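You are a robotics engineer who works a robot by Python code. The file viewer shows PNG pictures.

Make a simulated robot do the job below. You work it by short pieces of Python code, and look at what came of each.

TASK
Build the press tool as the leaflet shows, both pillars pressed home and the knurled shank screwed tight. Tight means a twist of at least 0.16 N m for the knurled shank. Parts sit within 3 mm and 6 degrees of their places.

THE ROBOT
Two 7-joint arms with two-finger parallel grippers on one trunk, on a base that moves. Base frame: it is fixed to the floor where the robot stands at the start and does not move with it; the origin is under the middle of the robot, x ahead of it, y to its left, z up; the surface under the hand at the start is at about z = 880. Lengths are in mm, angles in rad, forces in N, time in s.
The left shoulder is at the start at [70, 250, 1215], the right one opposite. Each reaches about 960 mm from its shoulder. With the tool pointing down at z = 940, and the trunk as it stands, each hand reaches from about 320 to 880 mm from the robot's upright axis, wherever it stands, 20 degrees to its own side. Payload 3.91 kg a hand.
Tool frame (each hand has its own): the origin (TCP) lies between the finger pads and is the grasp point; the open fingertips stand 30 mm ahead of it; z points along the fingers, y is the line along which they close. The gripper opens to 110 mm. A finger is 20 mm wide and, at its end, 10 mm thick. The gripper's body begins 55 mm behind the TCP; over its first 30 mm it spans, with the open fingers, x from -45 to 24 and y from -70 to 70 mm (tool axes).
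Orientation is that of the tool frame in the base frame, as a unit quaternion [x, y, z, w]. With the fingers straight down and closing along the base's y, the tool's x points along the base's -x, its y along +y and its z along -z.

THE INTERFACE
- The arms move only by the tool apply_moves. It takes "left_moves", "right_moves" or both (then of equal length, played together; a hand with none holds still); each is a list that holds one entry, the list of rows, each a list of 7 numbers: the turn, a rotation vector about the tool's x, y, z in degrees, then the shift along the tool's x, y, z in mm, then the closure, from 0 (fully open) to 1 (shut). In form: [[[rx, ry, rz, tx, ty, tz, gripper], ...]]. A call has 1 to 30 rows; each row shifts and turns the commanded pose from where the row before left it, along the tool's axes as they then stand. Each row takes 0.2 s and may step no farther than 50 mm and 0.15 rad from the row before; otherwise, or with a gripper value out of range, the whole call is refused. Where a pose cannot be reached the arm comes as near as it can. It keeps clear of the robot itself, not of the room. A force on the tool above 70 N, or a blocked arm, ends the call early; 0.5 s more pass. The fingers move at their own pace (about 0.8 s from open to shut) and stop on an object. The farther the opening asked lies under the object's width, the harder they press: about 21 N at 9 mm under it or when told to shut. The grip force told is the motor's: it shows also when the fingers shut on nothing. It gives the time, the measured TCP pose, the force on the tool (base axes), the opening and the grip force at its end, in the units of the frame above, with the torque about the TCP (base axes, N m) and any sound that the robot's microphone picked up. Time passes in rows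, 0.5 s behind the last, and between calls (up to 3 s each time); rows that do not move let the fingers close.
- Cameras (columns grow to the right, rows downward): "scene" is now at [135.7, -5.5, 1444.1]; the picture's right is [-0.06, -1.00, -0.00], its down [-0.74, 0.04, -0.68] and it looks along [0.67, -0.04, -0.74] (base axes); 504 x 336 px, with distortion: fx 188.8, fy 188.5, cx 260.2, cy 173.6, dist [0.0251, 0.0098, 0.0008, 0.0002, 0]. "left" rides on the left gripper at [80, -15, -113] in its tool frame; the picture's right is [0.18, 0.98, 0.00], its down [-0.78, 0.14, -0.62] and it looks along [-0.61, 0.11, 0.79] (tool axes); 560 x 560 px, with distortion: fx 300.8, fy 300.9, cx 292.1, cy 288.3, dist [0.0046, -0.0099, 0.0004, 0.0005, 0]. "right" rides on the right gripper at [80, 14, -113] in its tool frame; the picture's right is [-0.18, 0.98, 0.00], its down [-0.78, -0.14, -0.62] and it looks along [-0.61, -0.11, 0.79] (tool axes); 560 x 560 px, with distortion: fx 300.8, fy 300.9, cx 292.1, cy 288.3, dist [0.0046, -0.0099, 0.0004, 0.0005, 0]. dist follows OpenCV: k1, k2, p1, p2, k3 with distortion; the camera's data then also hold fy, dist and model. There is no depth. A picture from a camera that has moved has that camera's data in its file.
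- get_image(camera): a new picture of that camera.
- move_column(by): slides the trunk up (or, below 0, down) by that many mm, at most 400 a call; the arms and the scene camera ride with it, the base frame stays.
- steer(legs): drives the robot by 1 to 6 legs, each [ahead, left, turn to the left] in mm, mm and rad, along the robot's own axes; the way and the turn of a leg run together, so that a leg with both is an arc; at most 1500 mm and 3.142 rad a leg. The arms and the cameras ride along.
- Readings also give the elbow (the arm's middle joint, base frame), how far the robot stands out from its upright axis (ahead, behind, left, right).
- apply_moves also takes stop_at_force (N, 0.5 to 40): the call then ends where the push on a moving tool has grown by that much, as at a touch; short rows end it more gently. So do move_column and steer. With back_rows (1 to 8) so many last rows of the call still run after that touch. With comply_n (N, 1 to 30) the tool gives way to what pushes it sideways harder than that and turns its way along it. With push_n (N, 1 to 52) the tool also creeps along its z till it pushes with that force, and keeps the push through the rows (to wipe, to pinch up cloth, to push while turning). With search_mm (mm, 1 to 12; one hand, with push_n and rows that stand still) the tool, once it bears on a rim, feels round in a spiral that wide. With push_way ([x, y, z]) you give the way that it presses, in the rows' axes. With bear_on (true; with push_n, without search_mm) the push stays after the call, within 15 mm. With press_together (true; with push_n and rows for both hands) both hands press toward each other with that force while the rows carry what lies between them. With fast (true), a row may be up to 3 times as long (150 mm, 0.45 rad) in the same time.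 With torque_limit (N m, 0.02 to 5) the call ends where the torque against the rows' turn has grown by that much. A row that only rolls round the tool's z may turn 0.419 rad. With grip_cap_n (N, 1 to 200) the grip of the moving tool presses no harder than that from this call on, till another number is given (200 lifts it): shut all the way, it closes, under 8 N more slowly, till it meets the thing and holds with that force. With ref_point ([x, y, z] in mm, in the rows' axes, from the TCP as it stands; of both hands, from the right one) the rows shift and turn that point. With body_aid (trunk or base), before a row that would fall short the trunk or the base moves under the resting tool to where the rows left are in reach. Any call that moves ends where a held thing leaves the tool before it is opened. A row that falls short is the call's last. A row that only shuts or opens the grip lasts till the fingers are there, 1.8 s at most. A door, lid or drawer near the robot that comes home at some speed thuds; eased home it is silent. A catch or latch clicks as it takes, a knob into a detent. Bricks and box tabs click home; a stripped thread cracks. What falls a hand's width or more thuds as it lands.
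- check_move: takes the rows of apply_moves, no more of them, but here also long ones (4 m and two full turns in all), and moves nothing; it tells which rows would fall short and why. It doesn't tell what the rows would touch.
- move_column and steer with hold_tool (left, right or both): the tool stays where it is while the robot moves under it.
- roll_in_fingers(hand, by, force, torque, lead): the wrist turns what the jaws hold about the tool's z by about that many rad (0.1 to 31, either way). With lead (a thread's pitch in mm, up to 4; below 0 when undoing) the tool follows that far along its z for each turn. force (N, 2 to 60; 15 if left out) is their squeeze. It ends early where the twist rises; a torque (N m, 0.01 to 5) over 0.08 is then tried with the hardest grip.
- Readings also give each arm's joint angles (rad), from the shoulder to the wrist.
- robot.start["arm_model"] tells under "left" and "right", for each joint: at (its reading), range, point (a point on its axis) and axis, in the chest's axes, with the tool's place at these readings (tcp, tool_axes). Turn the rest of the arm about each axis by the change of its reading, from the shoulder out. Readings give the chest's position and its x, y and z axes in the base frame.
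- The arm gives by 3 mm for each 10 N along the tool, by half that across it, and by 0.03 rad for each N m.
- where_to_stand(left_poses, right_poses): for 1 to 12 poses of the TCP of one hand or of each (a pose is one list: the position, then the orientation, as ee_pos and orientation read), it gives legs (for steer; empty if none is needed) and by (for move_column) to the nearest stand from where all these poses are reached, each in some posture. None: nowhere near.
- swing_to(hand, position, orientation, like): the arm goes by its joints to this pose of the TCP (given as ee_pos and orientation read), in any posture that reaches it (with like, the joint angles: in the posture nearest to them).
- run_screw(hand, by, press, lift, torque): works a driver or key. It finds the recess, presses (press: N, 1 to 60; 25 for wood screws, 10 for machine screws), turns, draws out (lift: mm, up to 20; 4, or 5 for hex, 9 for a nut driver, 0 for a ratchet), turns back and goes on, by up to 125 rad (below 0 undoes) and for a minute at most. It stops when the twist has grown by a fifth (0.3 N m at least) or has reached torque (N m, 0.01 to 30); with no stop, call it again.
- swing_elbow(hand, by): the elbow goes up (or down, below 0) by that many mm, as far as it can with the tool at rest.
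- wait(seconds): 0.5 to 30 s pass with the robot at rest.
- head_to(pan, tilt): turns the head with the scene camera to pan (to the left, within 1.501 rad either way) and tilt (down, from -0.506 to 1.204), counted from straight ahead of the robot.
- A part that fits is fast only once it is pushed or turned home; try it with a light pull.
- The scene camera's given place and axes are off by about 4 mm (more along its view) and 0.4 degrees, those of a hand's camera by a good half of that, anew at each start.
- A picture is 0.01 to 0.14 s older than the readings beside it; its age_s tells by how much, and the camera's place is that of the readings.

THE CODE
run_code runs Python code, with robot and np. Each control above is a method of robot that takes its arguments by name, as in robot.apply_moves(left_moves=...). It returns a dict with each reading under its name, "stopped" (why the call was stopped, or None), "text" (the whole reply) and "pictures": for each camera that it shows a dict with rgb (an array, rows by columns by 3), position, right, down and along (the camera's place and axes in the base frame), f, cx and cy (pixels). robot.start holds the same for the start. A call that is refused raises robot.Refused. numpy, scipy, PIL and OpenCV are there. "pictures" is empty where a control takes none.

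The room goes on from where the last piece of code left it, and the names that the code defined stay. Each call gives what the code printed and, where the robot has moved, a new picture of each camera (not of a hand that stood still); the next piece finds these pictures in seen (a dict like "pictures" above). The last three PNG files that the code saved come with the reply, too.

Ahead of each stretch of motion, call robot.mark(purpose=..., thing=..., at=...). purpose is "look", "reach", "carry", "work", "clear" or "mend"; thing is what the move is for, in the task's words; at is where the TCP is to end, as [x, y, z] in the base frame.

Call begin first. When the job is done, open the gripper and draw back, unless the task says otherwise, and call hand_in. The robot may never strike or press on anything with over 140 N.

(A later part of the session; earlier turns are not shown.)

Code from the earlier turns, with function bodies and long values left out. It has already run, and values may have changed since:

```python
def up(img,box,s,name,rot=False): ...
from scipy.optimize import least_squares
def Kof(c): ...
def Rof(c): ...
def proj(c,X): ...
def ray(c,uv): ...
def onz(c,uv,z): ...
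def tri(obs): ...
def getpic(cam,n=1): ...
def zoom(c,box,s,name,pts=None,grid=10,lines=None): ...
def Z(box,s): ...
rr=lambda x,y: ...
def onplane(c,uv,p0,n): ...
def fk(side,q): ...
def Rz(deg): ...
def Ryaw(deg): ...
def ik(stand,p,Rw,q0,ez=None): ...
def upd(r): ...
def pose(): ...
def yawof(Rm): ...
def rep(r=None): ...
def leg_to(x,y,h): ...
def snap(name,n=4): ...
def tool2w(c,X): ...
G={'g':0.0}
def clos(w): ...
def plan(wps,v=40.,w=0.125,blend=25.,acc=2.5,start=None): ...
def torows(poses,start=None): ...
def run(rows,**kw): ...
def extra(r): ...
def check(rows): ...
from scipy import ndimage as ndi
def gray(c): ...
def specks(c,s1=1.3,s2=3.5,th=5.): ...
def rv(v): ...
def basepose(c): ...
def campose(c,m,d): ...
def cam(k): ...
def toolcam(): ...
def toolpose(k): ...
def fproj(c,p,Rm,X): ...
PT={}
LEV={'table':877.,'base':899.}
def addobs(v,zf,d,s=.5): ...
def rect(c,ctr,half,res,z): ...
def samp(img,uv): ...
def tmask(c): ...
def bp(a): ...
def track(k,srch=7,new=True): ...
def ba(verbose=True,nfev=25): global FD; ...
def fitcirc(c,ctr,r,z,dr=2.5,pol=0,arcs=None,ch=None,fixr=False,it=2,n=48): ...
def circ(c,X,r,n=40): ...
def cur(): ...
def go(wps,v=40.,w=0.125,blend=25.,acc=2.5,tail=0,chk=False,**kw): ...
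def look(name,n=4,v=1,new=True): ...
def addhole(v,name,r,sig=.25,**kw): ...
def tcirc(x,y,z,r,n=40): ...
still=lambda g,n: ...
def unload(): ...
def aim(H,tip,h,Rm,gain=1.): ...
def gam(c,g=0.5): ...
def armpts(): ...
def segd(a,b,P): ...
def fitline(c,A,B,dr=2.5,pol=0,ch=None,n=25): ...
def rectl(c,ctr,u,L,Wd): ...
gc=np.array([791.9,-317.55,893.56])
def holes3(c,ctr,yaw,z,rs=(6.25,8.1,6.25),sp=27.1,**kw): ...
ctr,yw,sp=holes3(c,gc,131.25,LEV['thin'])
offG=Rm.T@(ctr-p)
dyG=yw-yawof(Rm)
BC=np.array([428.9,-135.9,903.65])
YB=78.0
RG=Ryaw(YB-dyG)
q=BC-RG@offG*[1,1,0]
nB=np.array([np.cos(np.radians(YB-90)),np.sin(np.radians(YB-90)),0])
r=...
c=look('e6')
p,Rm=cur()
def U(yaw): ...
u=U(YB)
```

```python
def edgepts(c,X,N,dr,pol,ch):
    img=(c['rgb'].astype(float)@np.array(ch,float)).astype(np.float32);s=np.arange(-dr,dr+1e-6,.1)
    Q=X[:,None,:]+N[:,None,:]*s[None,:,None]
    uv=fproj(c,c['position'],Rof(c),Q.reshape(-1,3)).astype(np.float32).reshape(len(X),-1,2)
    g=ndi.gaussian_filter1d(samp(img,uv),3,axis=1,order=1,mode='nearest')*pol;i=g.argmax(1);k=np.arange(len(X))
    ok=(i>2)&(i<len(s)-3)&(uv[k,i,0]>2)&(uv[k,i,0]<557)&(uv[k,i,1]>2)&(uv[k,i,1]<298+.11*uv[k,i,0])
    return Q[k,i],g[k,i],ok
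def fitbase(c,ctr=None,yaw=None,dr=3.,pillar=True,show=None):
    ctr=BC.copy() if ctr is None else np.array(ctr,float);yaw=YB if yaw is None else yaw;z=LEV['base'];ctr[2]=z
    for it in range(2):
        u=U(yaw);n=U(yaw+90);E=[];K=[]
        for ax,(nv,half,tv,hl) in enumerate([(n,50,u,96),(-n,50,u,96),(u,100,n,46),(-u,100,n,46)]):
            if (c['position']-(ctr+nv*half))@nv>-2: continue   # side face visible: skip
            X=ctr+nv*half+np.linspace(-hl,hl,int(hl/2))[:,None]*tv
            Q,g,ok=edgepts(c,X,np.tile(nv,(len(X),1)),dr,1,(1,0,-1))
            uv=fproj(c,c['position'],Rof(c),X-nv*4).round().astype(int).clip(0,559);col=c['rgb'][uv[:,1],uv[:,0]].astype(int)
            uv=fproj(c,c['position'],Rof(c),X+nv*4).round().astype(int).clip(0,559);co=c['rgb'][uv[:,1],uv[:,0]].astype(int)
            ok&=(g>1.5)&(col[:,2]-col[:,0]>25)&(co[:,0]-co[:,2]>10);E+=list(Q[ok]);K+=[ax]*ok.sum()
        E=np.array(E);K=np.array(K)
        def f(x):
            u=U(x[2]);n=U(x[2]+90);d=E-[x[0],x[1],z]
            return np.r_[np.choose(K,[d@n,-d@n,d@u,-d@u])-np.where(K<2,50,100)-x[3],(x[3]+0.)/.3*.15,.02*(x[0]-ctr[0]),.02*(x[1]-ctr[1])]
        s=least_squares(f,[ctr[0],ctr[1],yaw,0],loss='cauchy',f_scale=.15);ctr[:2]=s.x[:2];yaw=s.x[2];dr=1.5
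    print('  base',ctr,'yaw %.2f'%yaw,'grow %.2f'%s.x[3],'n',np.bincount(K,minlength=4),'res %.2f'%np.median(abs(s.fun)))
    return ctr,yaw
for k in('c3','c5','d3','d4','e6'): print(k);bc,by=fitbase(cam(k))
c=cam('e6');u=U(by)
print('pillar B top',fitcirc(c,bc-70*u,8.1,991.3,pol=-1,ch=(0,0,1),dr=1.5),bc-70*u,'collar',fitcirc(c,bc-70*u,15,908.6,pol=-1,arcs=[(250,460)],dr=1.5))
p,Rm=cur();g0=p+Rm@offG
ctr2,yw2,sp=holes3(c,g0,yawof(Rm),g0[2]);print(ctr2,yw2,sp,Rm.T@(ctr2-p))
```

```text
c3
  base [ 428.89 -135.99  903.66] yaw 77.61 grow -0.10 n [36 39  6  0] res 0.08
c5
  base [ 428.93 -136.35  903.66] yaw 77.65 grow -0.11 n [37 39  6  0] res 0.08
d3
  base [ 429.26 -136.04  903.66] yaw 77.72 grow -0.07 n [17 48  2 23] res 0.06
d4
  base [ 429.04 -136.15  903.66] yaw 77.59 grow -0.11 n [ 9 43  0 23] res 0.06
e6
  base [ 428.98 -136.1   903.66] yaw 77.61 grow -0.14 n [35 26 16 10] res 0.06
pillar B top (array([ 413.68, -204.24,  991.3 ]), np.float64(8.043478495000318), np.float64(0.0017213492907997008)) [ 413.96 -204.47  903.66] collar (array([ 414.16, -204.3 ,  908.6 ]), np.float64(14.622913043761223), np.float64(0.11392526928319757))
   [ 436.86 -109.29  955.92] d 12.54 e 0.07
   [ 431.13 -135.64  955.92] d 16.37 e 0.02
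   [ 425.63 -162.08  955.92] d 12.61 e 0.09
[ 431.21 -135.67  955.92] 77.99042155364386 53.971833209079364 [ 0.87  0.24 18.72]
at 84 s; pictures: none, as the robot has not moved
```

```python
BC=np.array([429.0,-136.1,903.66]);YB=77.62
offG=Rm.T@(ctr2-p);dyG=yw2-yawof(Rm)
def plate_err(off,dy,th=14.,bc=None,by=None):
    bc=BC if bc is None else bc;by=YB if by is None else by
    p,Rm=cur();b=p+Rm@(off+[0,0,th]);e=bc-b;ey=by-(yawof(Rm)+dy);print('  need',e[:2],'yaw %.2f'%ey,'bottom z %.1f'%b[2],'tilt',Rm[:2,2]*1000);return e,ey,b
e,ey,b=plate_err(offG,dyG);p,Rm=cur()
r=go([(p+[.85*e[0],.85*e[1],935.8-b[2]],Rz(ey)@Rm,1.)],v=4,acc=1,stop_at_force=5)
c=look('e7',new=False);bc,by=fitbase(c);e,ey,b=plate_err(offG,dyG,bc=bc,by=by)
```

```text
need [-2.07 -0.44] yaw -0.37 bottom z 941.9 tilt [-9.47  0.81]
t 85.3 stop None | p [ 431.2 -135.6  969.2] yaw 77.66 z [-0.0056, 0.0006, -1.0] F [-0.6, 0.5, -4.1] T [0.0, 0.0, 0.01] open 53.9 gf 21.2
   q [1.302, 1.306, -1.435, 2.386, -1.707, 1.538, -0.232] elbow [399.9, 235.0, 1176.1] base [-57.1, -240.3, -0.472] chest [-53.1, -241.6, 1205.1]
   >> left joints allow a turn about the tool's z of: [2.618, -3.142]
track (9, 0)
cost 585/1323 LEV {'table': np.float64(879.68), 'base': np.float64(903.66), 'thin': np.float64(893.58)} mount [ 1.69 -0.12 -0.45 -0.23  0.43  2.  ] FD [ 0.87 -0.18 -0.19]
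   e7 10 med 0.22 [-0.9   1.45  0.99  0.08  0.77  0.37]
   fing 7 med 0.40 
   tool [ 429.99 -135.3   969.59] yaw 77.64 z(mrad) [-4.11  1.13] | minus reading [-1.21  0.3   0.39] | cam-read [ 1.85  2.85 -0.9 ]
  base [ 429.18 -136.15  903.66] yaw 77.65 grow -0.13 n [35 25  0 10] res 0.05
  need [-0.26 -0.09] yaw 0.07 bottom z 936.9 tilt [-4.11  1.13]
at 85 s; pictures: scene, left
```

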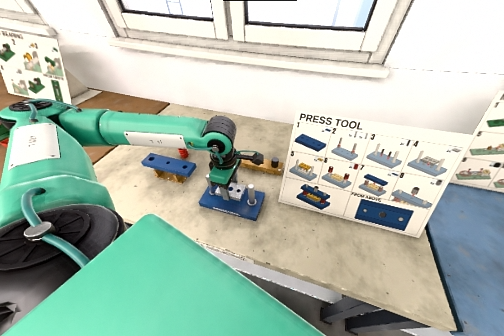

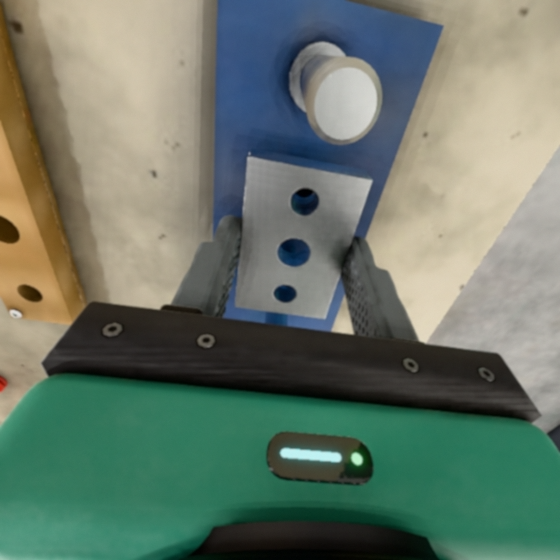

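```python
p,Rm=cur()
r=go([(p+[-.2,-.05,-36],Rm,1.)],v=4,acc=1,stop_at_force=8)
c=look('e8',new=False);bc,by=fitbase(c);e,ey,b=plate_err(offG,dyG,bc=bc,by=by)
```

```text
t 88.3 stop stopped in row 11 (left hand): the force on the tool changed by as much as was asked; the commanded pose now lies on the row's line, as far along as the tool got | p [ 430.1 -135.2  936.4] yaw 77.75 z [0.0, 0.0, -1.0] F [0.1, 0.4, -3.8] T [-0.04, -0.02, -0.02] open 53.9 gf 20.8
   q [1.276, 1.297, -1.522, 2.372, -1.798, 1.464, -0.225] elbow [400.7, 234.2, 1171.1] base [-57.1, -240.3, -0.472] chest [-52.9, -239.8, 1206.9]
   >> left joints allow a turn about the tool's z of: [2.793, -3.142]
   >> stopped in row 11 (left hand): the force on the tool changed by as much as was asked; the commanded pose now lies on the row's line, as far along as the tool got
track (9, 0)
cost 614/1347 LEV {'table': np.float64(879.69), 'base': np.float64(903.66), 'thin': np.float64(893.58)} mount [ 1.65 -0.11 -0.4  -0.23  0.43  2.01] FD [ 0.87 -0.18 -0.19]
   e8 9 med 0.16 [-0.38 -0.04 -0.28 -0.31  0.45 -0.24]
   fing 7 med 0.40 
   tool [ 428.9  -134.98  936.31] yaw 77.74 z(mrad) [-0.23 -0.63] | minus reading [-1.2   0.22 -0.09] | cam-read [ 0.85  2.17 -1.76]
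  base [ 429.05 -136.    903.66] yaw 77.70 grow -0.11 n [25 23  0  5] res 0.02
  need [ 0.58 -0.19] yaw 0.02 bottom z 903.6 tilt [-0.23 -0.63]
at 88 s; pictures: scene, left
```

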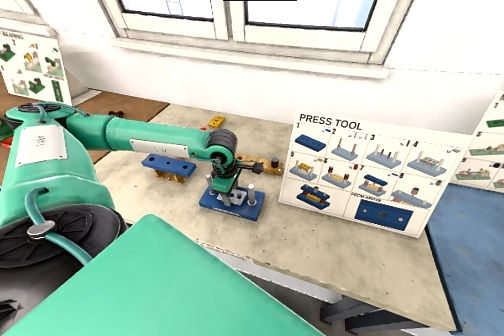

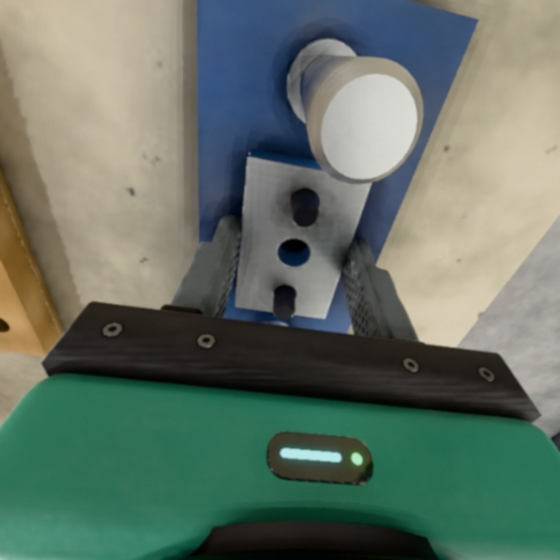

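```python
za=Z((120,0),6);zb_=Z((180,30),9)
nW=np.array([0.975,-0.222,0]);E0=np.array([969,-106.5,0])
for a,b in(((820,328),(430,103)),((858,330),(476,100)),((742,325),(322,92)),((935,338),(583,117))):
    X,e=tri([(cam('S0'),za(*a)),(cam('S4'),zb_(*b))]);print(X,e,'behind table edge',(X-E0)@nW)
print('yel',PT['yel_c'][0],PT['yel_n'][0],PT['spr1'][0],PT['spr2'][0],PT['tpC'][0],PT['tpB'][0])
keys={'yel':((892.9,27.7,912),-17.6),'yelup':((880,30,980),-17.6),'yelP':((429,-136,990),77.6),'spr2':((771,56,930),60),'spr1':((640,107,930),60),'hA':((444,-68,1050),77),'hB':((414,-204,1050),77),'top':((537,116,950),257),'topP':((429,-136,1060),77),'top2':((537,116,950),77),'topP2':((429,-136,1060),257),'shank':((588,-275,940),257),'shank2':((588,-275,940),-103),'shP':((429,-136,1010),257)}
for stand in [(20,-20,-0.5,1210),(40,10,-0.47,1210)]:
    print(stand)
    for k,(p_,yw) in keys.items():
        q0=np.array([1.3,1.2,-1.4,1.6,-1.7,1.5,0.]);q0[6]=np.clip(np.radians(yw+60)-3.08,-2.9,2.9)
        q,e,pt=ik(stand,p_,Ryaw(yw),q0,ez=-30);print('  ',k,round(e,1),q,pt[3].round())
```

```text
[1044.54  -42.17 1195.05] [array([-0. ,  0.4]), array([-0. , -0.4])] behind table edge 59.37186800619757
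[1029.09  -67.68 1199.19] [array([ 0., -0.]), array([-0.,  0.])] behind table edge 49.966016226354846
[1051.15   11.84 1196.07] [array([-0. ,  0.3]), array([-0. , -0.3])] behind table edge 53.82646126227072
[1019.48 -119.75 1196.22] [array([ 0., -0.]), array([-0.,  0.])] behind table edge 52.15823710430384
yel [892.82  28.27 893.58] [866.96  36.41 893.58] [640.18 107.   923.5 ] [771.87  56.5  923.51] [538.02 116.5  938.85] [553.66 184.42 939.36]
(20, -20, -0.5, 1210)
   yel 0.0 [ 1.48  0.71 -1.75  0.86 -1.47  1.35 -2.8 ] [ 593.  231. 1180.]
   yelup 0.0 [ 1.46  0.78 -1.47  0.99 -1.65  1.55 -2.73] [ 588.  257. 1180.]
   yelP 0.0 [ 1.48  0.62 -1.57  2.21 -1.66  1.58  0.31] [ 597.  194. 1180.]
   spr2 0.0 [ 1.44  1.02 -1.62  1.5  -1.63  1.41 -1.11] [ 554.  350. 1180.]
   spr1 0.0 [ 1.32  1.3  -1.54  1.99 -1.71  1.42 -0.89] [ 490.  440. 1180.]
   hA 0.0 [ 1.45  0.81 -1.34  2.33 -1.53  1.73  0.22] [ 585.  269. 1180.]
   hB 0.0 [ 1.48  0.42 -1.39  2.07 -1.58  1.73  0.34] [ 595.  114. 1180.]
   top 0.0 [ 1.13  1.42 -1.33  2.31 -1.75  1.47  2.74] [ 453.  475. 1180.]
   topP 0.0 [ 1.46  0.6  -1.34  2.21 -1.54  1.76  0.31] [ 598.  186. 1180.]
   top2 0.0 [ 1.13  1.42 -1.33  2.31 -1.75  1.47 -0.4 ] [ 453.  475. 1180.]
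   topP2 0.2 [ 2.54  0.19 -2.51  2.21 -0.81  0.69  3.  ] [ 436.  109. 1528.]
   shank 0.0 [ 1.49  0.36 -1.67  1.49 -1.63  1.44  2.98] [ 591.   92. 1180.]
   shank2 58.5 [ 1.72  0.32 -1.99  1.65 -1.57  1.18 -3.  ] [ 586.   80. 1260.]
   shP 10.1 [ 2.45  0.11 -2.57  2.2  -0.84  0.58  3.  ] [ 447.   69. 1509.]
(40, 10, -0.47, 1210)
   yel 0.0 [ 1.49  0.65 -1.75  0.9  -1.48  1.35 -2.72] [ 609.  253. 1180.]
   yelup 0.0 [ 1.47  0.71 -1.49  1.03 -1.65  1.55 -2.66] [ 605.  278. 1180.]
   yelP 0.0 [ 1.48  0.48 -1.58  2.15 -1.66  1.58  0.35] [ 612.  186. 1180.]
   spr2 0.0 [ 1.45  0.94 -1.63  1.53 -1.63  1.41 -1.03] [ 577.  366. 1180.]
   spr1 0.0 [ 1.39  1.19 -1.61  2.01 -1.72  1.42 -0.79] [ 523.  453. 1180.]
   hA 0.0 [ 1.46  0.66 -1.37  2.29 -1.54  1.73  0.29] [ 608.  259. 1180.]
   hB 0.0 [ 1.48  0.29 -1.4   1.99 -1.59  1.73  0.37] [ 602.  110. 1180.]
   top 0.0 [ 1.33  1.29 -1.54  2.33 -1.76  1.47  2.86] [ 497.  482. 1180.]
   topP 0.0 [ 1.47  0.46 -1.36  2.15 -1.55  1.76  0.35] [ 612.  179. 1180.]
   top2 0.0 [ 1.33  1.29 -1.54  2.33 -1.76  1.47 -0.28] [ 497.  482. 1180.]
   topP2 0.2 [ 2.52  0.08 -2.44  2.15 -0.73  0.68  3.  ] [ 437.  108. 1529.]
   shank 0.0 [ 1.49  0.24 -1.68  1.41 -1.62  1.44  2.99] [ 597.   92. 1180.]
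   shank2 55.9 [ 1.68  0.22 -1.93  1.58 -1.57  1.22 -3.  ] [ 595.   87. 1246.]
   shP 0.1 [ 2.47 -0.04 -2.53  2.15 -0.74  0.52  3.  ] [ 433.   61. 1514.]
at 88 s; pictures: none, as the robot has not moved
```

```python
p,Rm=cur()
robot.mark(purpose='clear',thing='grey plate',at=[float(p[0]),float(p[1]),1048])
G['g']=clos(72);st=cur()
rows=torows(plan([((p[0],p[1],1048),85,clos(72))],v=40,acc=2,start=st),start=st)
rows=torows(plan([((p[0],p[1],1000),Rm,clos(72)),((p[0],p[1],1048),85,clos(72))],v=40,acc=2,start=st),start=st)
r=run(still(clos(72),1)+rows)
c=look('e9',new=False)
robot.mark(purpose='reach',thing='yellow plate (drive into reach)',at=[487,-25,1048])
lg=leg_to(-9,-67,-0.6);print(lg)
r=upd(robot.steer(legs=[lg]));rep();extra(r)
c=look('f0')
```

```text
t 90.1 stop None | p [ 430.  -133.2 1048. ] yaw 84.73 z [-0.0042, 0.0016, -1.0] F [0.3, -0.1, 0.4] T [0.02, 0.02, 0.03] open 71.7 gf 0.1
   q [1.456, 1.309, -1.333, 2.389, -1.496, 1.679, -0.106] elbow [405.3, 234.5, 1198.9] base [-57.1, -240.3, -0.472] chest [-53.3, -239.8, 1207.0]
   >> left joints allow a turn about the tool's z of: [2.793, -2.967]
track (22, 0)
cost 671/1401 LEV {'table': np.float64(879.68), 'base': np.float64(903.63), 'thin': np.float64(893.56)} mount [ 1.5  -0.17 -0.41 -0.24  0.46  1.99] FD [ 0.87 -0.18 -0.18]
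   e9 23 med 0.13 [ 0.82  0.81 -0.78  0.6  -0.15 -0.59]
   fing 7 med 0.40 
   tool [ 429.88 -134.14 1047.65] yaw 84.78 z(mrad) [-3.68  0.01] | minus reading [-0.12 -0.94 -0.35] | cam-read [ 1.39  2.06 -2.26]
[-47.182318655407954, 173.67938496968947, -0.128]
t 92.2 stop None | p [ 487.   -24.5 1048.2] yaw 77.50 z [-0.0069, 0.0022, -1.0] F [0.1, -0.4, 0.3] T [-0.03, 0.01, 0.02] open 71.7 gf 0.0
   q [1.454, 1.309, -1.333, 2.389, -1.497, 1.679, -0.106] elbow [503.4, 345.8, 1197.1] base [-11.9, -66.8, -0.597] chest [-7.6, -70.3, 1207.7]
track (17, 4)
cost 680/1443 LEV {'table': np.float64(879.7), 'base': np.float64(903.68), 'thin': np.float64(893.55)} mount [ 1.68 -0.33 -0.45 -0.27  0.43  1.97] FD [ 0.88 -0.18 -0.18]
   f0 17 med 0.08 [-0.86  0.25 -1.04  0.14  0.5  -0.58]
   fing 7 med 0.39 
   tool [ 486.53  -23.48 1047.68] yaw 77.62 z(mrad) [-6.34  3.12] | minus reading [-0.47  1.02 -0.52] | cam-read [ 0.95  1.64 -1.84]
at 92 s; pictures: scene, right, left
```

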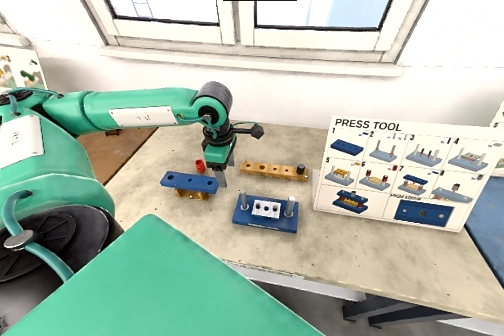

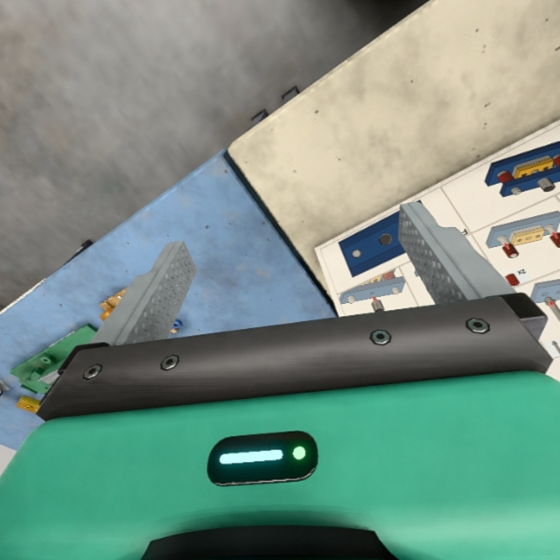

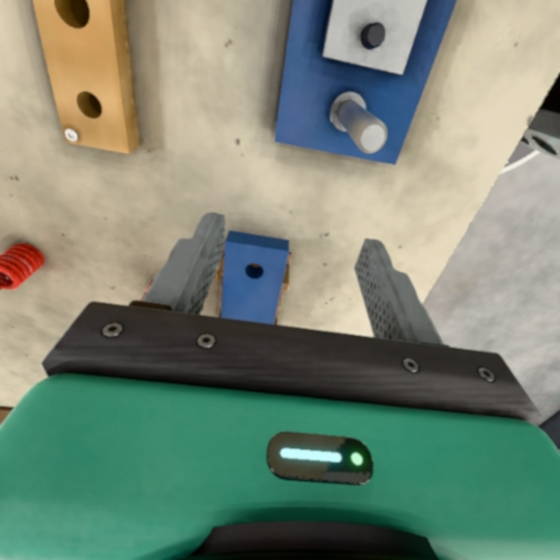

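```python
yc=PT['yel_c'][0].copy();d=PT['yel_n'][0]-yc;yy=np.degrees(np.arctan2(d[1],d[0]));print(yc,yy)
robot.mark(purpose='reach',thing='yellow plate',at=[float(yc[0]),float(yc[1]),912])
r=go([((790,15,1005),148,clos(72)),((yc[0]-3,yc[1],962),yy,clos(72)),((yc[0],yc[1],938),yy,clos(72))],v=34,blend=14,acc=3,tail=1,chk=True)
c=look('f1');p,Rm=cur();u=U(yy)
zoom(c,(200,110,400,320),5,'a.png',lines=[rectl(c,yc,u,84,54),circ(c,yc,8.1),circ(c,yc-27.1*u,6.25),circ(c,yc+27.1*u,6.25)])
```

```text
[892.86  28.28 893.55] 162.52751509461382
t 96.6 stop None | p [893.7  26.  938.6] yaw 162.28 z [0.002, -0.0003, -1.0] F [-0.6, -0.1, 0.1] T [0.03, 0.03, -0.01] open 71.7 gf 0.2
   q [1.332, 0.929, -1.358, 0.915, -1.696, 1.494, 0.265] elbow [569.0, 210.4, 1161.6] base [-12.0, -67.0, -0.597] chest [-6.9, -70.2, 1215.6]
   >> left joints allow a turn about the tool's z of: [3.142, -2.618]
track (8, 3)
cost 690/1469 LEV {'table': np.float64(879.65), 'base': np.float64(903.64), 'thin': np.float64(893.42)} mount [ 1.59 -0.07 -0.9  -0.28  0.44  2.06] FD [ 0.85 -0.18 -0.19]
   f1 8 med 0.09 [-0.38 -0.23  1.28 -0.37  0.55 -0.3 ]
   fing 7 med 0.38 
   tool [892.65  26.68 938.18] yaw 162.20 z(mrad) [ 2.98 -0.56] | minus reading [-1.05  0.68 -0.42] | cam-read [-1.11  0.98 -1.62]
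at 97 s; pictures: scene, left, a.png
```

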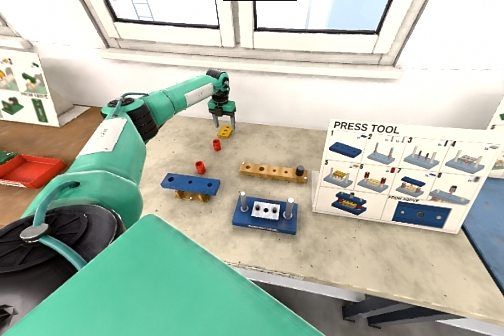

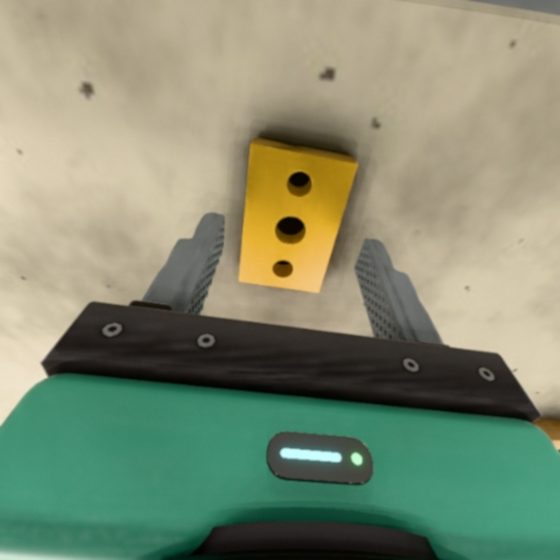

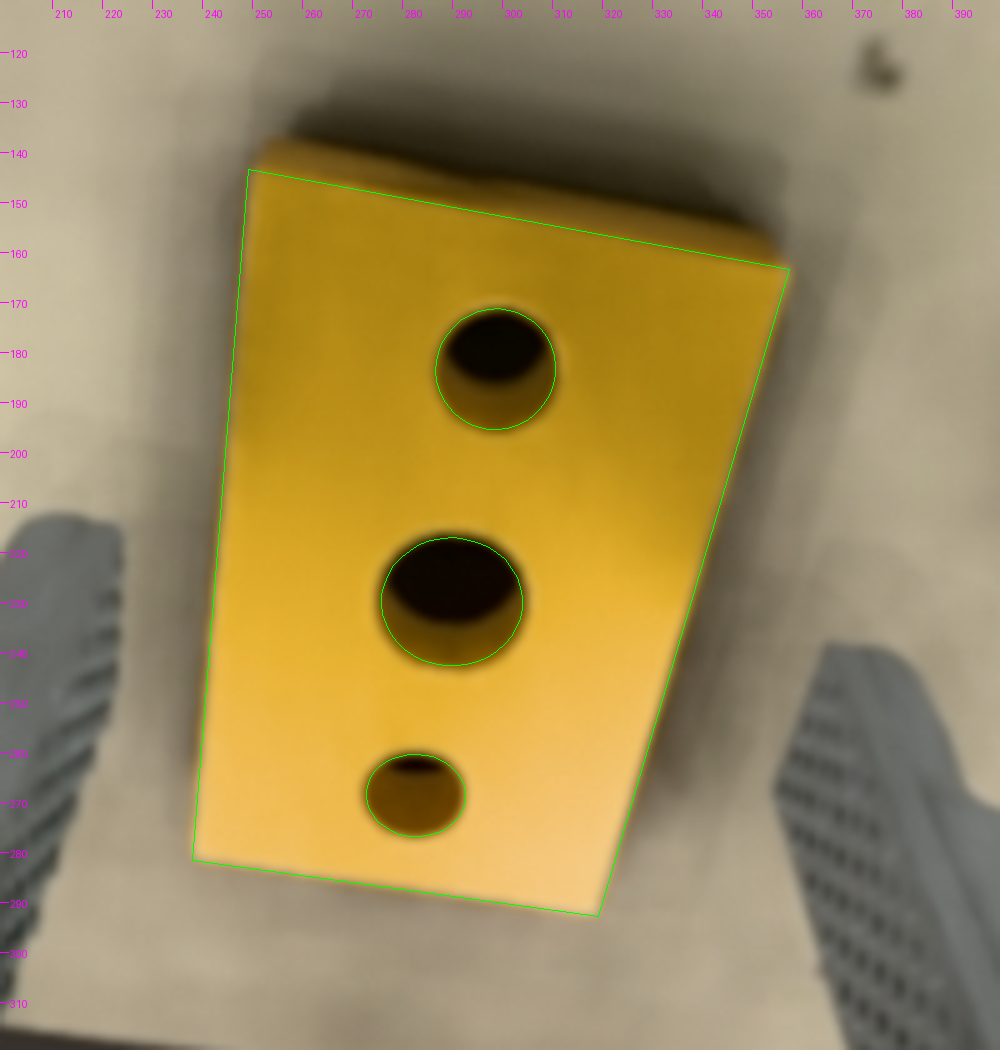

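```python
ctr,yw,sp=holes3(c,yc,yy,LEV['thin'],ch=(1,0,0));print(ctr,yw,sp)
r=go([((ctr[0],ctr[1],912.5),yw,clos(63))],v=5,acc=1,stop_at_force=6)
if not r['stopped']: r=run(still(1.,1))
c=look('f2');p,Rm=cur()
ctr,yw,sp=holes3(c,ctr,yw,LEV['thin'],ch=(1,0,0));print(ctr,yw,sp,Rm.T@(ctr-p))
```

```text
[867.09  36.63 893.42] d 12.64 e 0.09
   [892.71  28.27 893.42] d 17.35 e 0.10
   [918.37  20.03 893.42] d 12.70 e 0.01
[892.72  28.31 893.42] 162.06656905437936 53.898784114595806
t 98.4 stop None | p [893.2  27.3 913.2] yaw 162.28 z [-0.0023, -0.0017, -1.0] F [0.7, -0.7, -0.1] T [0.02, -0.01, 0.05] open 63.8 gf 0.0
   q [1.297, 0.915, -1.361, 0.887, -1.693, 1.456, 0.251] elbow [568.7, 209.1, 1153.7] base [-12.0, -67.0, -0.597] chest [-6.9, -70.2, 1215.6]
   >> left joints allow a turn about the tool's z of: [3.142, -2.618]
t 99.4 stop None | p [892.8  27.  913.1] yaw 162.28 z [-0.002, 0.0003, -1.0] F [-1.1, 1.4, 0.2] T [-0.12, -0.14, 0.01] open 53.8 gf 21.4
   q [1.297, 0.913, -1.361, 0.887, -1.695, 1.457, 0.253] elbow [568.7, 209.1, 1153.7] base [-12.0, -67.0, -0.597] chest [-7.1, -70.1, 1215.6]
   >> left joints allow a turn about the tool's z of: [3.142, -2.618]
track (6, 0)
cost 693/1491 LEV {'table': np.float64(879.68), 'base': np.float64(903.68), 'thin': np.float64(893.45)} mount [ 1.55 -0.08 -0.89 -0.28  0.45  2.01] FD [ 0.86 -0.18 -0.19]
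   f2 6 med 0.09 [-0.24  0.03  0.57  0.2   0.12  0.45]
   fing 7 med 0.37 
   tool [892.36  27.57 913.26] yaw 162.24 z(mrad) [-1.64  0.84] | minus reading [-0.44  0.57  0.16] | cam-read [-0.66  0.28 -0.59]
   [866.8   35.79 893.45] d 12.70 e 0.06
   [892.4   27.54 893.45] d 17.49 e 0.08
   [918.07  19.26 893.45] d 12.82 e 0.07
[892.42  27.53 893.45] 162.12179116542222 53.8717932272735 [ 0.11  0.02 19.81]
at 99 s; pictures: scene, left
```

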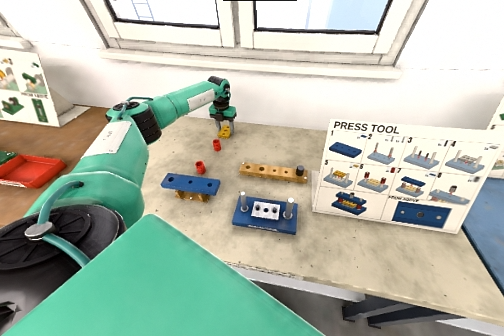

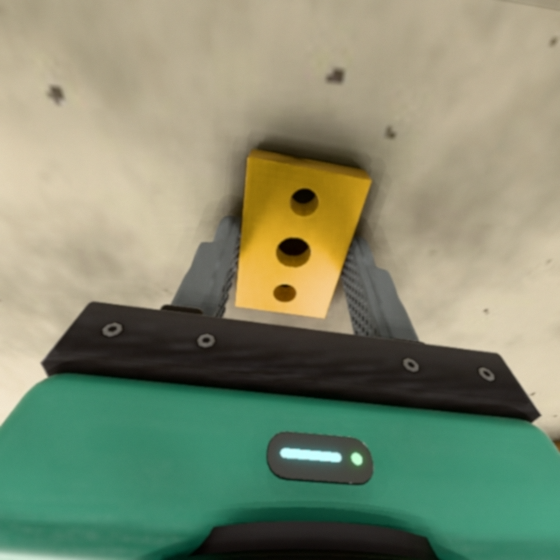

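```python
p,Rm=cur();offY=Rm.T@(ctr-p);dyY=yw-yawof(Rm)
RG=Ryaw(YB-dyY);q=BC-RG@offY*[1,1,0];q[2]=974
robot.mark(purpose='carry',thing='yellow plate',at=[float(q[0]),float(q[1]),951])
r=go([((p[0]-3,p[1],965),Rm,1.),((720,-70,992),125,1.),(q+85*nB+[0,0,16],RG,1.),(q+[0,0,13],RG,1.),(q,RG,1.)],v=32,blend=12,tail=1,chk=True)
c=look('f3');p,Rm=cur();bc,by=fitbase(c)
g0=p+Rm@offY;ctr2,yw2,sp=holes3(c,g0,yawof(Rm),g0[2],ch=(1,0,0));print(ctr2,yw2,sp,Rm.T@(ctr2-p))
offY=Rm.T@(ctr2-p);dyY=yw2-yawof(Rm);e,ey,b=plate_err(offY,dyY,bc=bc,by=by)
```

```text
t 104.5 stop None | p [ 431.4 -136.7  975.8] yaw 77.66 z [0.0016, 0.0013, -1.0] F [-0.7, 0.2, -4.2] T [0.02, 0.02, -0.02] open 53.8 gf 20.8
   q [1.33, 0.913, -1.461, 2.344, -1.737, 1.616, 0.234] elbow [569.6, 208.5, 1153.1] base [-12.0, -67.0, -0.597] chest [-5.5, -70.7, 1214.5]
   >> left joints allow a turn about the tool's z of: [3.142, -2.793]
track (14, 2)
cost 754/1525 LEV {'table': np.float64(879.69), 'base': np.float64(903.68), 'thin': np.float64(893.45)} mount [ 1.57 -0.03 -0.87 -0.27  0.45  2.02] FD [ 0.86 -0.18 -0.19]
   f3 14 med 0.31 [ 0.01 -0.57 -1.   -0.55 -0.4   0.58]
   fing 7 med 0.38 
   tool [ 430.42 -136.8   975.63] yaw 77.73 z(mrad) [1.62 1.13] | minus reading [-0.98 -0.1  -0.17] | cam-read [0.1  0.88 0.02]
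  base [ 429.11 -136.2   903.68] yaw 77.54 grow -0.16 n [35 25 16 12] res 0.06
   [ 435.91 -110.73  955.82] d 12.53 e 0.09
   [ 430.13 -137.11  955.82] d 17.33 e 0.03
   [ 424.49 -163.47  955.82] d 12.57 e 0.10
[ 430.18 -137.1   955.82] 77.78158606860028 53.96979121481226 [ 0.38  0.2  19.81]
  need [-1.09  0.89] yaw -0.24 bottom z 941.8 tilt [1.62 1.13]
at 105 s; pictures: scene, left
```

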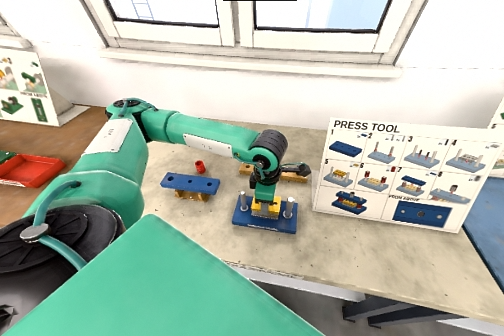

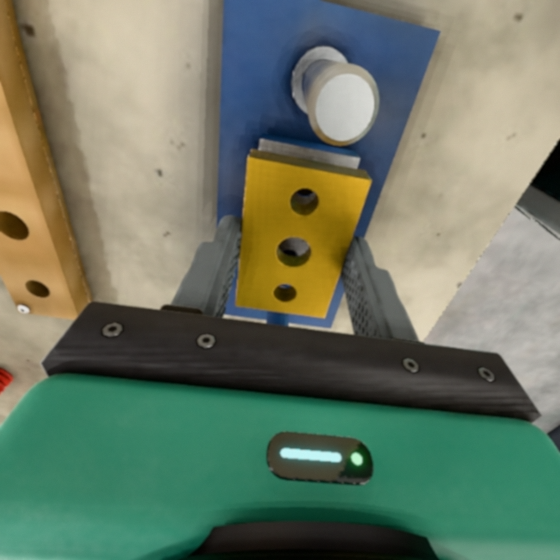

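```python
ce=cam('e9');b9,y9=fitbase(ce)
for s in(1,-1): print(fitcirc(ce,b9+27*s*U(y9),5.2,933.3,pol=1,dr=2),b9+27*s*U(y9))
r=go([(p+[.85*e[0],.85*e[1],936-b[2]],Rz(ey)@Rm,1.)],v=4,acc=1,stop_at_force=5)
c=look('f4',new=False);bc,by=fitbase(c);e,ey,b=plate_err(offY,dyY,bc=bc,by=by)
```

```text
base [ 429.17 -136.21  903.68] yaw 77.51 grow -0.09 n [48 37 17 18] res 0.14
(array([ 434.52, -111.08,  933.3 ]), np.float64(5.972894538004756), np.float64(0.467406200141705)) [ 435.01 -109.85  903.68]
(array([ 423.3 , -163.12,  933.3 ]), np.float64(5.704557381272302), np.float64(0.10009971576896559)) [ 423.33 -162.57  903.68]
t 105.6 stop None | p [ 428.9 -135.6  967.5] yaw 77.66 z [0.0016, 0.0013, -1.0] F [-0.1, -0.1, -3.8] T [0.01, 0.01, -0.02] open 53.8 gf 21.1
   q [1.316, 0.913, -1.471, 2.346, -1.758, 1.607, 0.234] elbow [569.5, 207.6, 1148.3] base [-12.0, -67.0, -0.597] chest [-5.5, -70.7, 1214.5]
   >> left joints allow a turn about the tool's z of: [3.142, -2.793]
track (15, 0)
cost 813/1563 LEV {'table': np.float64(879.66), 'base': np.float64(903.64), 'thin': np.float64(893.42)} mount [ 1.49  0.04 -0.8  -0.25  0.46  2.02] FD [ 0.86 -0.18 -0.19]
   f4 15 med 0.20 [-0.81  1.3  -0.95  0.44  0.05  0.7 ]
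   fing 7 med 0.38 
   tool [ 429.09 -135.86  968.06] yaw 77.71 z(mrad) [3.25 0.65] | minus reading [ 0.19 -0.26  0.56] | cam-read [ 1.14  1.88 -0.51]
  base [ 428.92 -136.09  903.64] yaw 77.60 grow -0.16 n [35 26  0 10] res 0.06
  need [-0.01  0.08] yaw -0.16 bottom z 934.2 tilt [3.25 0.65]
at 106 s; pictures: scene, left
```

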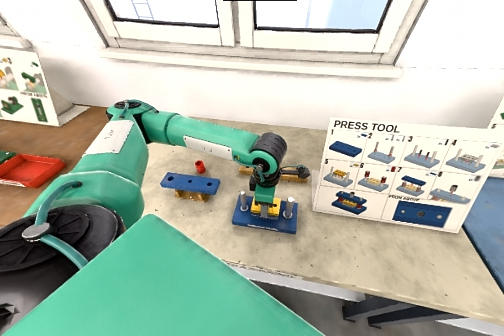

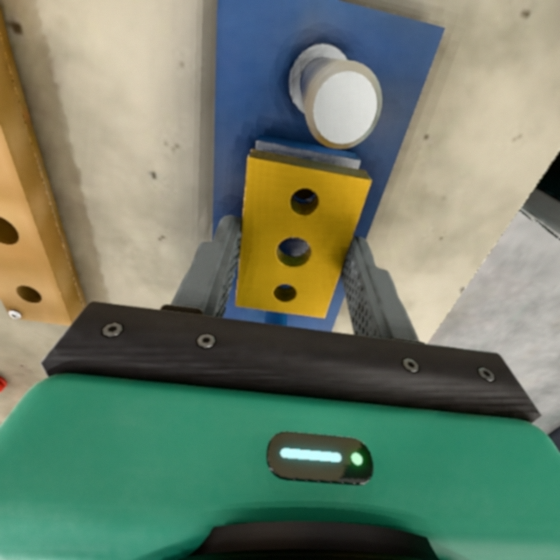

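```python
p,Rm=cur()
r=go([(p+[0,-.1,-20],Rm,1.)],v=4,acc=1,stop_at_force=8)
c=look('f5',new=False);bc,by=fitbase(c);e,ey,b=plate_err(offY,dyY,bc=bc,by=by)
```

```text
t 107.8 stop stopped in row 7 (left hand): the force on the tool changed by as much as was asked; the commanded pose now lies on the row's line, as far along as the tool got | p [ 431.1 -134.5  951.1] yaw 77.66 z [0.0016, 0.0013, -1.0] F [0.5, 1.0, -3.7] T [-0.02, 0.04, 0.01] open 53.8 gf 20.8
   q [1.286, 0.915, -1.501, 2.337, -1.808, 1.58, 0.229] elbow [569.3, 209.9, 1144.4] base [-12.0, -67.0, -0.597] chest [-6.1, -70.9, 1215.8]
   >> left joints allow a turn about the tool's z of: [3.142, -2.793]
   >> stopped in row 7 (left hand): the force on the tool changed by as much as was asked; the commanded pose now lies on the row's line, as far along as the tool got
track (14, 0)
cost 865/1599 LEV {'table': np.float64(879.68), 'base': np.float64(903.66), 'thin': np.float64(893.44)} mount [ 1.53  0.06 -0.83 -0.25  0.45  2.02] FD [ 0.86 -0.18 -0.19]
   f5 15 med 0.18 [ 0.85 -0.42  0.1  -0.47 -0.63  0.05]
   fing 7 med 0.38 
   tool [ 429.21 -135.13  951.2 ] yaw 77.71 z(mrad) [1.49 0.72] | minus reading [-1.89 -0.63  0.1 ] | cam-read [ 1.16  0.9  -1.37]
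  base [ 429.06 -136.06  903.66] yaw 77.62 grow -0.15 n [30 25  0  7] res 0.05
  need [ 0.07 -0.62] yaw -0.15 bottom z 917.4 tilt [1.49 0.72]
at 108 s; pictures: scene, left
```

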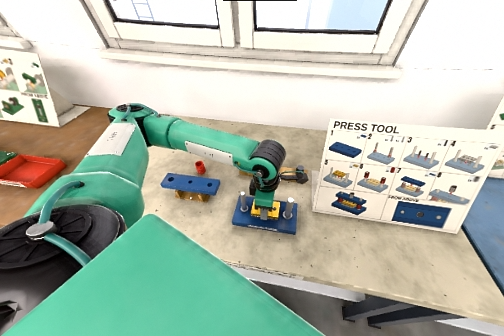

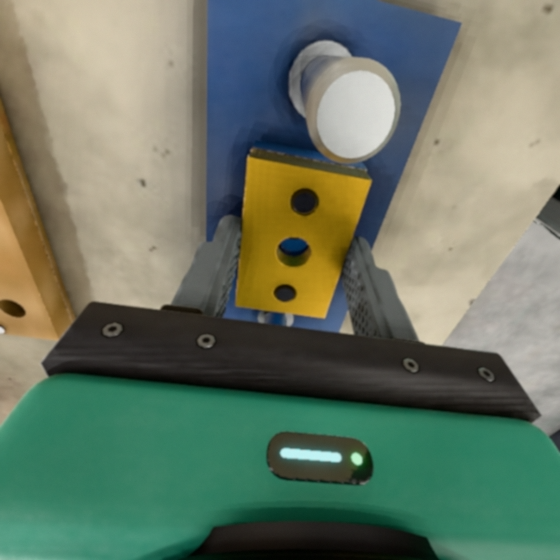

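```python
BC=np.array([429.05,-136.1,903.66]);YB=77.6
p,Rm=cur();s1=PT['spr1'][0].copy()
robot.mark(purpose='clear',thing='yellow plate',at=[float(p[0]),float(p[1]),995])
G['g']=clos(70);st=cur()
rows=torows(plan([((p[0],p[1],995),Rm,clos(70)),(np.array([p[0],p[1],1003])+75*nB,YB,clos(68)),((s1[0]-8,s1[1]-25,1000),YB,clos(56)),((s1[0],s1[1],975),YB,clos(54)),((s1[0],s1[1],965),YB,clos(54))],v=36,blend=14,start=st),start=st)
check(rows)
r=run(still(clos(70),1))
robot.mark(purpose='reach',thing='first spring',at=[float(s1[0]),float(s1[1]),928])
r=run(rows+still(clos(54),1))
c=look('g1')
zoom(c,(240,160,350,290),8,'a.png',lines=[circ(c,s1,16),circ(c,s1,10.5),circ(c,s1*[1,1,0]+[0,0,879.7],16)])
```

```text
15 rows: every row is in reach
t 108.5 stop None | p [ 430.4 -135.9  951.6] yaw 77.66 z [0.0, 0.0, -1.0] F [0.5, -0.3, -0.3] T [0.02, 0.0, 0.0] open 69.9 gf 0.0
   q [1.286, 0.913, -1.501, 2.334, -1.808, 1.58, 0.227] elbow [567.9, 210.4, 1141.8] base [-12.0, -67.0, -0.597] chest [-6.4, -70.9, 1216.0]
   >> left joints allow a turn about the tool's z of: [3.142, -2.793]
t 112.9 stop None | p [638.2 106.5 963.5] yaw 77.34 z [-0.0016, -0.0012, -1.0] F [-0.5, -0.2, -0.3] T [-0.03, -0.04, 0.02] open 54.2 gf 0.1
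   q [1.223, 1.553, -1.391, 1.995, -1.644, 1.419, -0.745] elbow [437.7, 415.3, 1214.7] base [-12.0, -67.0, -0.597] chest [-6.9, -68.5, 1217.1]
   >> left joints allow a turn about the tool's z of: [2.269, -3.665]
track (9, 2)
cost 872/1625 LEV {'table': np.float64(879.67), 'base': np.float64(903.65), 'thin': np.float64(893.42)} mount [ 1.39 -0.12 -0.73 -0.3   0.47  2.07] FD [ 0.85 -0.18 -0.2 ]
   g1 9 med 0.09 [-0.07  0.74 -0.65  0.68  0.26  0.07]
   fing 7 med 0.37 
   tool [639.02 106.35 963.94] yaw 77.35 z(mrad) [-2.56 -1.48] | minus reading [ 0.82 -0.15  0.44] | cam-read [ 0.76  2.29 -1.67]
at 113 s; pictures: scene, left, a.png
```

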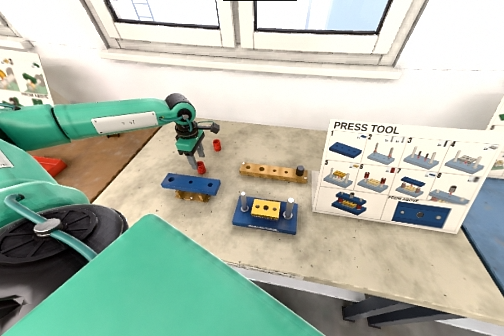

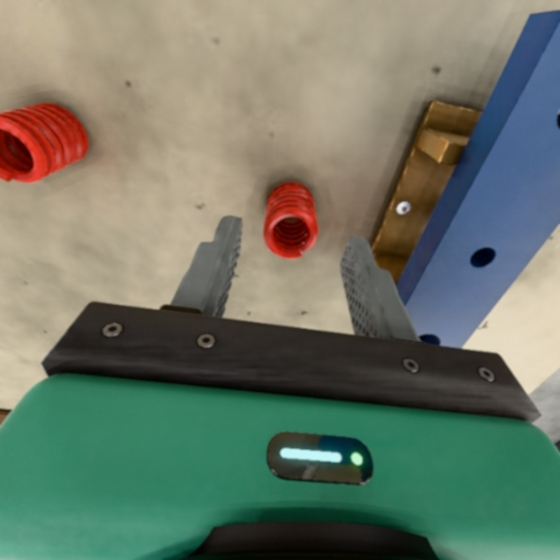

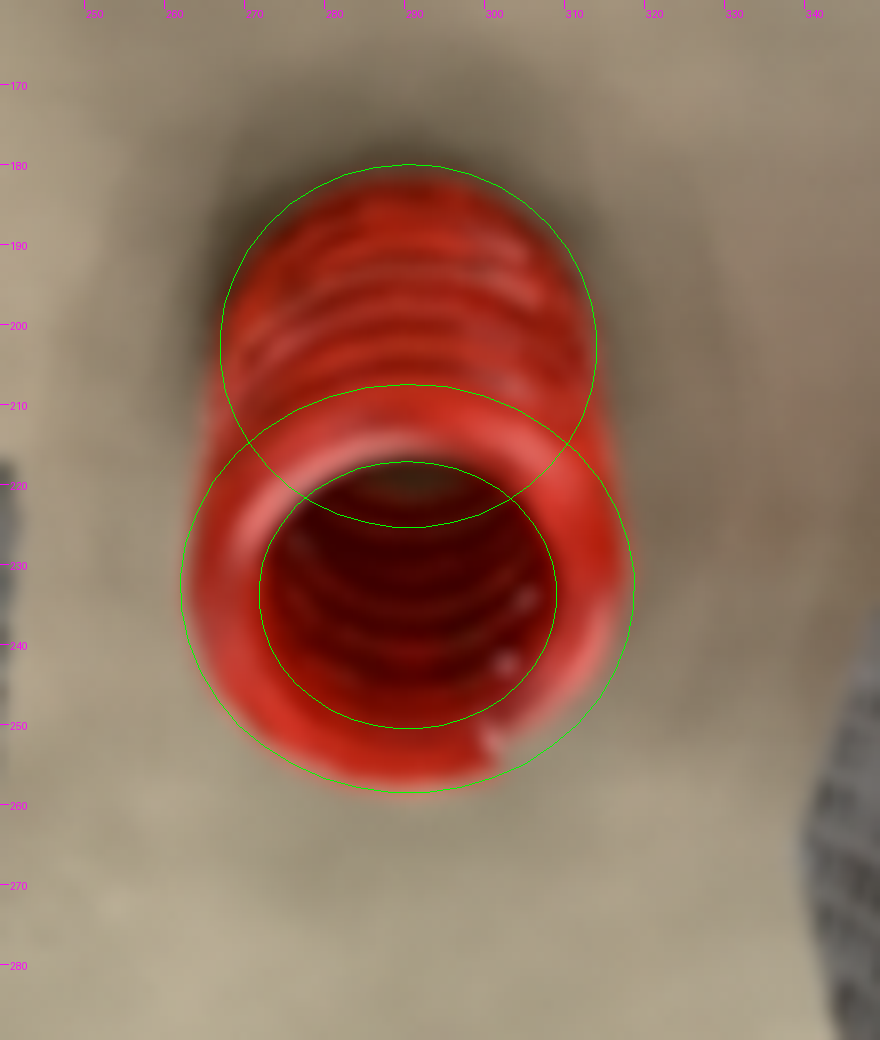

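```python
s2=PT['spr2'][0].copy()
zoom(c,(0,85,110,200),8,'b.png',lines=[circ(c,s2,16),circ(c,s2,10.5),circ(c,s2*[1,1,0]+[0,0,879.7],16)])
s1=np.array([640.1,107.3,923.5])
r=go([((s1[0],s1[1],945),YB,clos(48)),((s1[0],s1[1],927),YB,clos(42))],v=12,acc=1.5,blend=4)
r=run(still(1.,1))
c=look('g2');p,Rm=cur();offS=Rm.T@(s1-p);print(offS);tc=toolcam()
zoom(c,(245,195,345,310),8,'a.png',lines=[tcirc(offS[0],0,offS[2],15.7),tcirc(offS[0],0,offS[2],10.8),tcirc(offS[0],0,offS[2]+42,15.7)])
```

```text
t 114.6 stop None | p [641.4 106.4 927.9] yaw 77.75 z [-0.0044, -0.001, -1.0] F [0.9, 0.2, -0.6] T [0.01, -0.01, 0.02] open 42.3 gf 0.0
   q [1.166, 1.532, -1.426, 1.969, -1.686, 1.34, -0.737] elbow [441.4, 412.0, 1203.3] base [-12.0, -67.0, -0.597] chest [-6.8, -68.6, 1217.1]
   >> left joints allow a turn about the tool's z of: [2.269, -3.665]
t 115.2 stop None | p [641.3 106.2 927.8] yaw 77.66 z [0.0019, 0.0041, -1.0] F [0.5, 0.4, -0.2] T [-0.04, -0.01, -0.01] open 31.4 gf 20.6
   q [1.166, 1.534, -1.424, 1.972, -1.691, 1.337, -0.733] elbow [441.4, 412.0, 1203.3] base [-12.0, -67.0, -0.597] chest [-6.8, -68.5, 1217.1]
   >> left joints allow a turn about the tool's z of: [2.269, -3.665]
track (8, 0)
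cost 888/1651 LEV {'table': np.float64(879.67), 'base': np.float64(903.66), 'thin': np.float64(893.42)} mount [ 1.39 -0.19 -0.75 -0.31  0.47  2.06] FD [ 0.85 -0.18 -0.2 ]
   g2 8 med 0.16 [ 0.68 -0.72 -1.12 -0.06 -0.13 -0.11]
   fing 7 med 0.37 
   tool [640.47 106.84 927.54] yaw 77.80 z(mrad) [1.39 2.62] | minus reading [-0.83  0.64 -0.26] | cam-read [ 0.82  0.59 -1.4 ]
[-0.36  0.46  4.04]
at 115 s; pictures: scene, left, b.png, a.png
```

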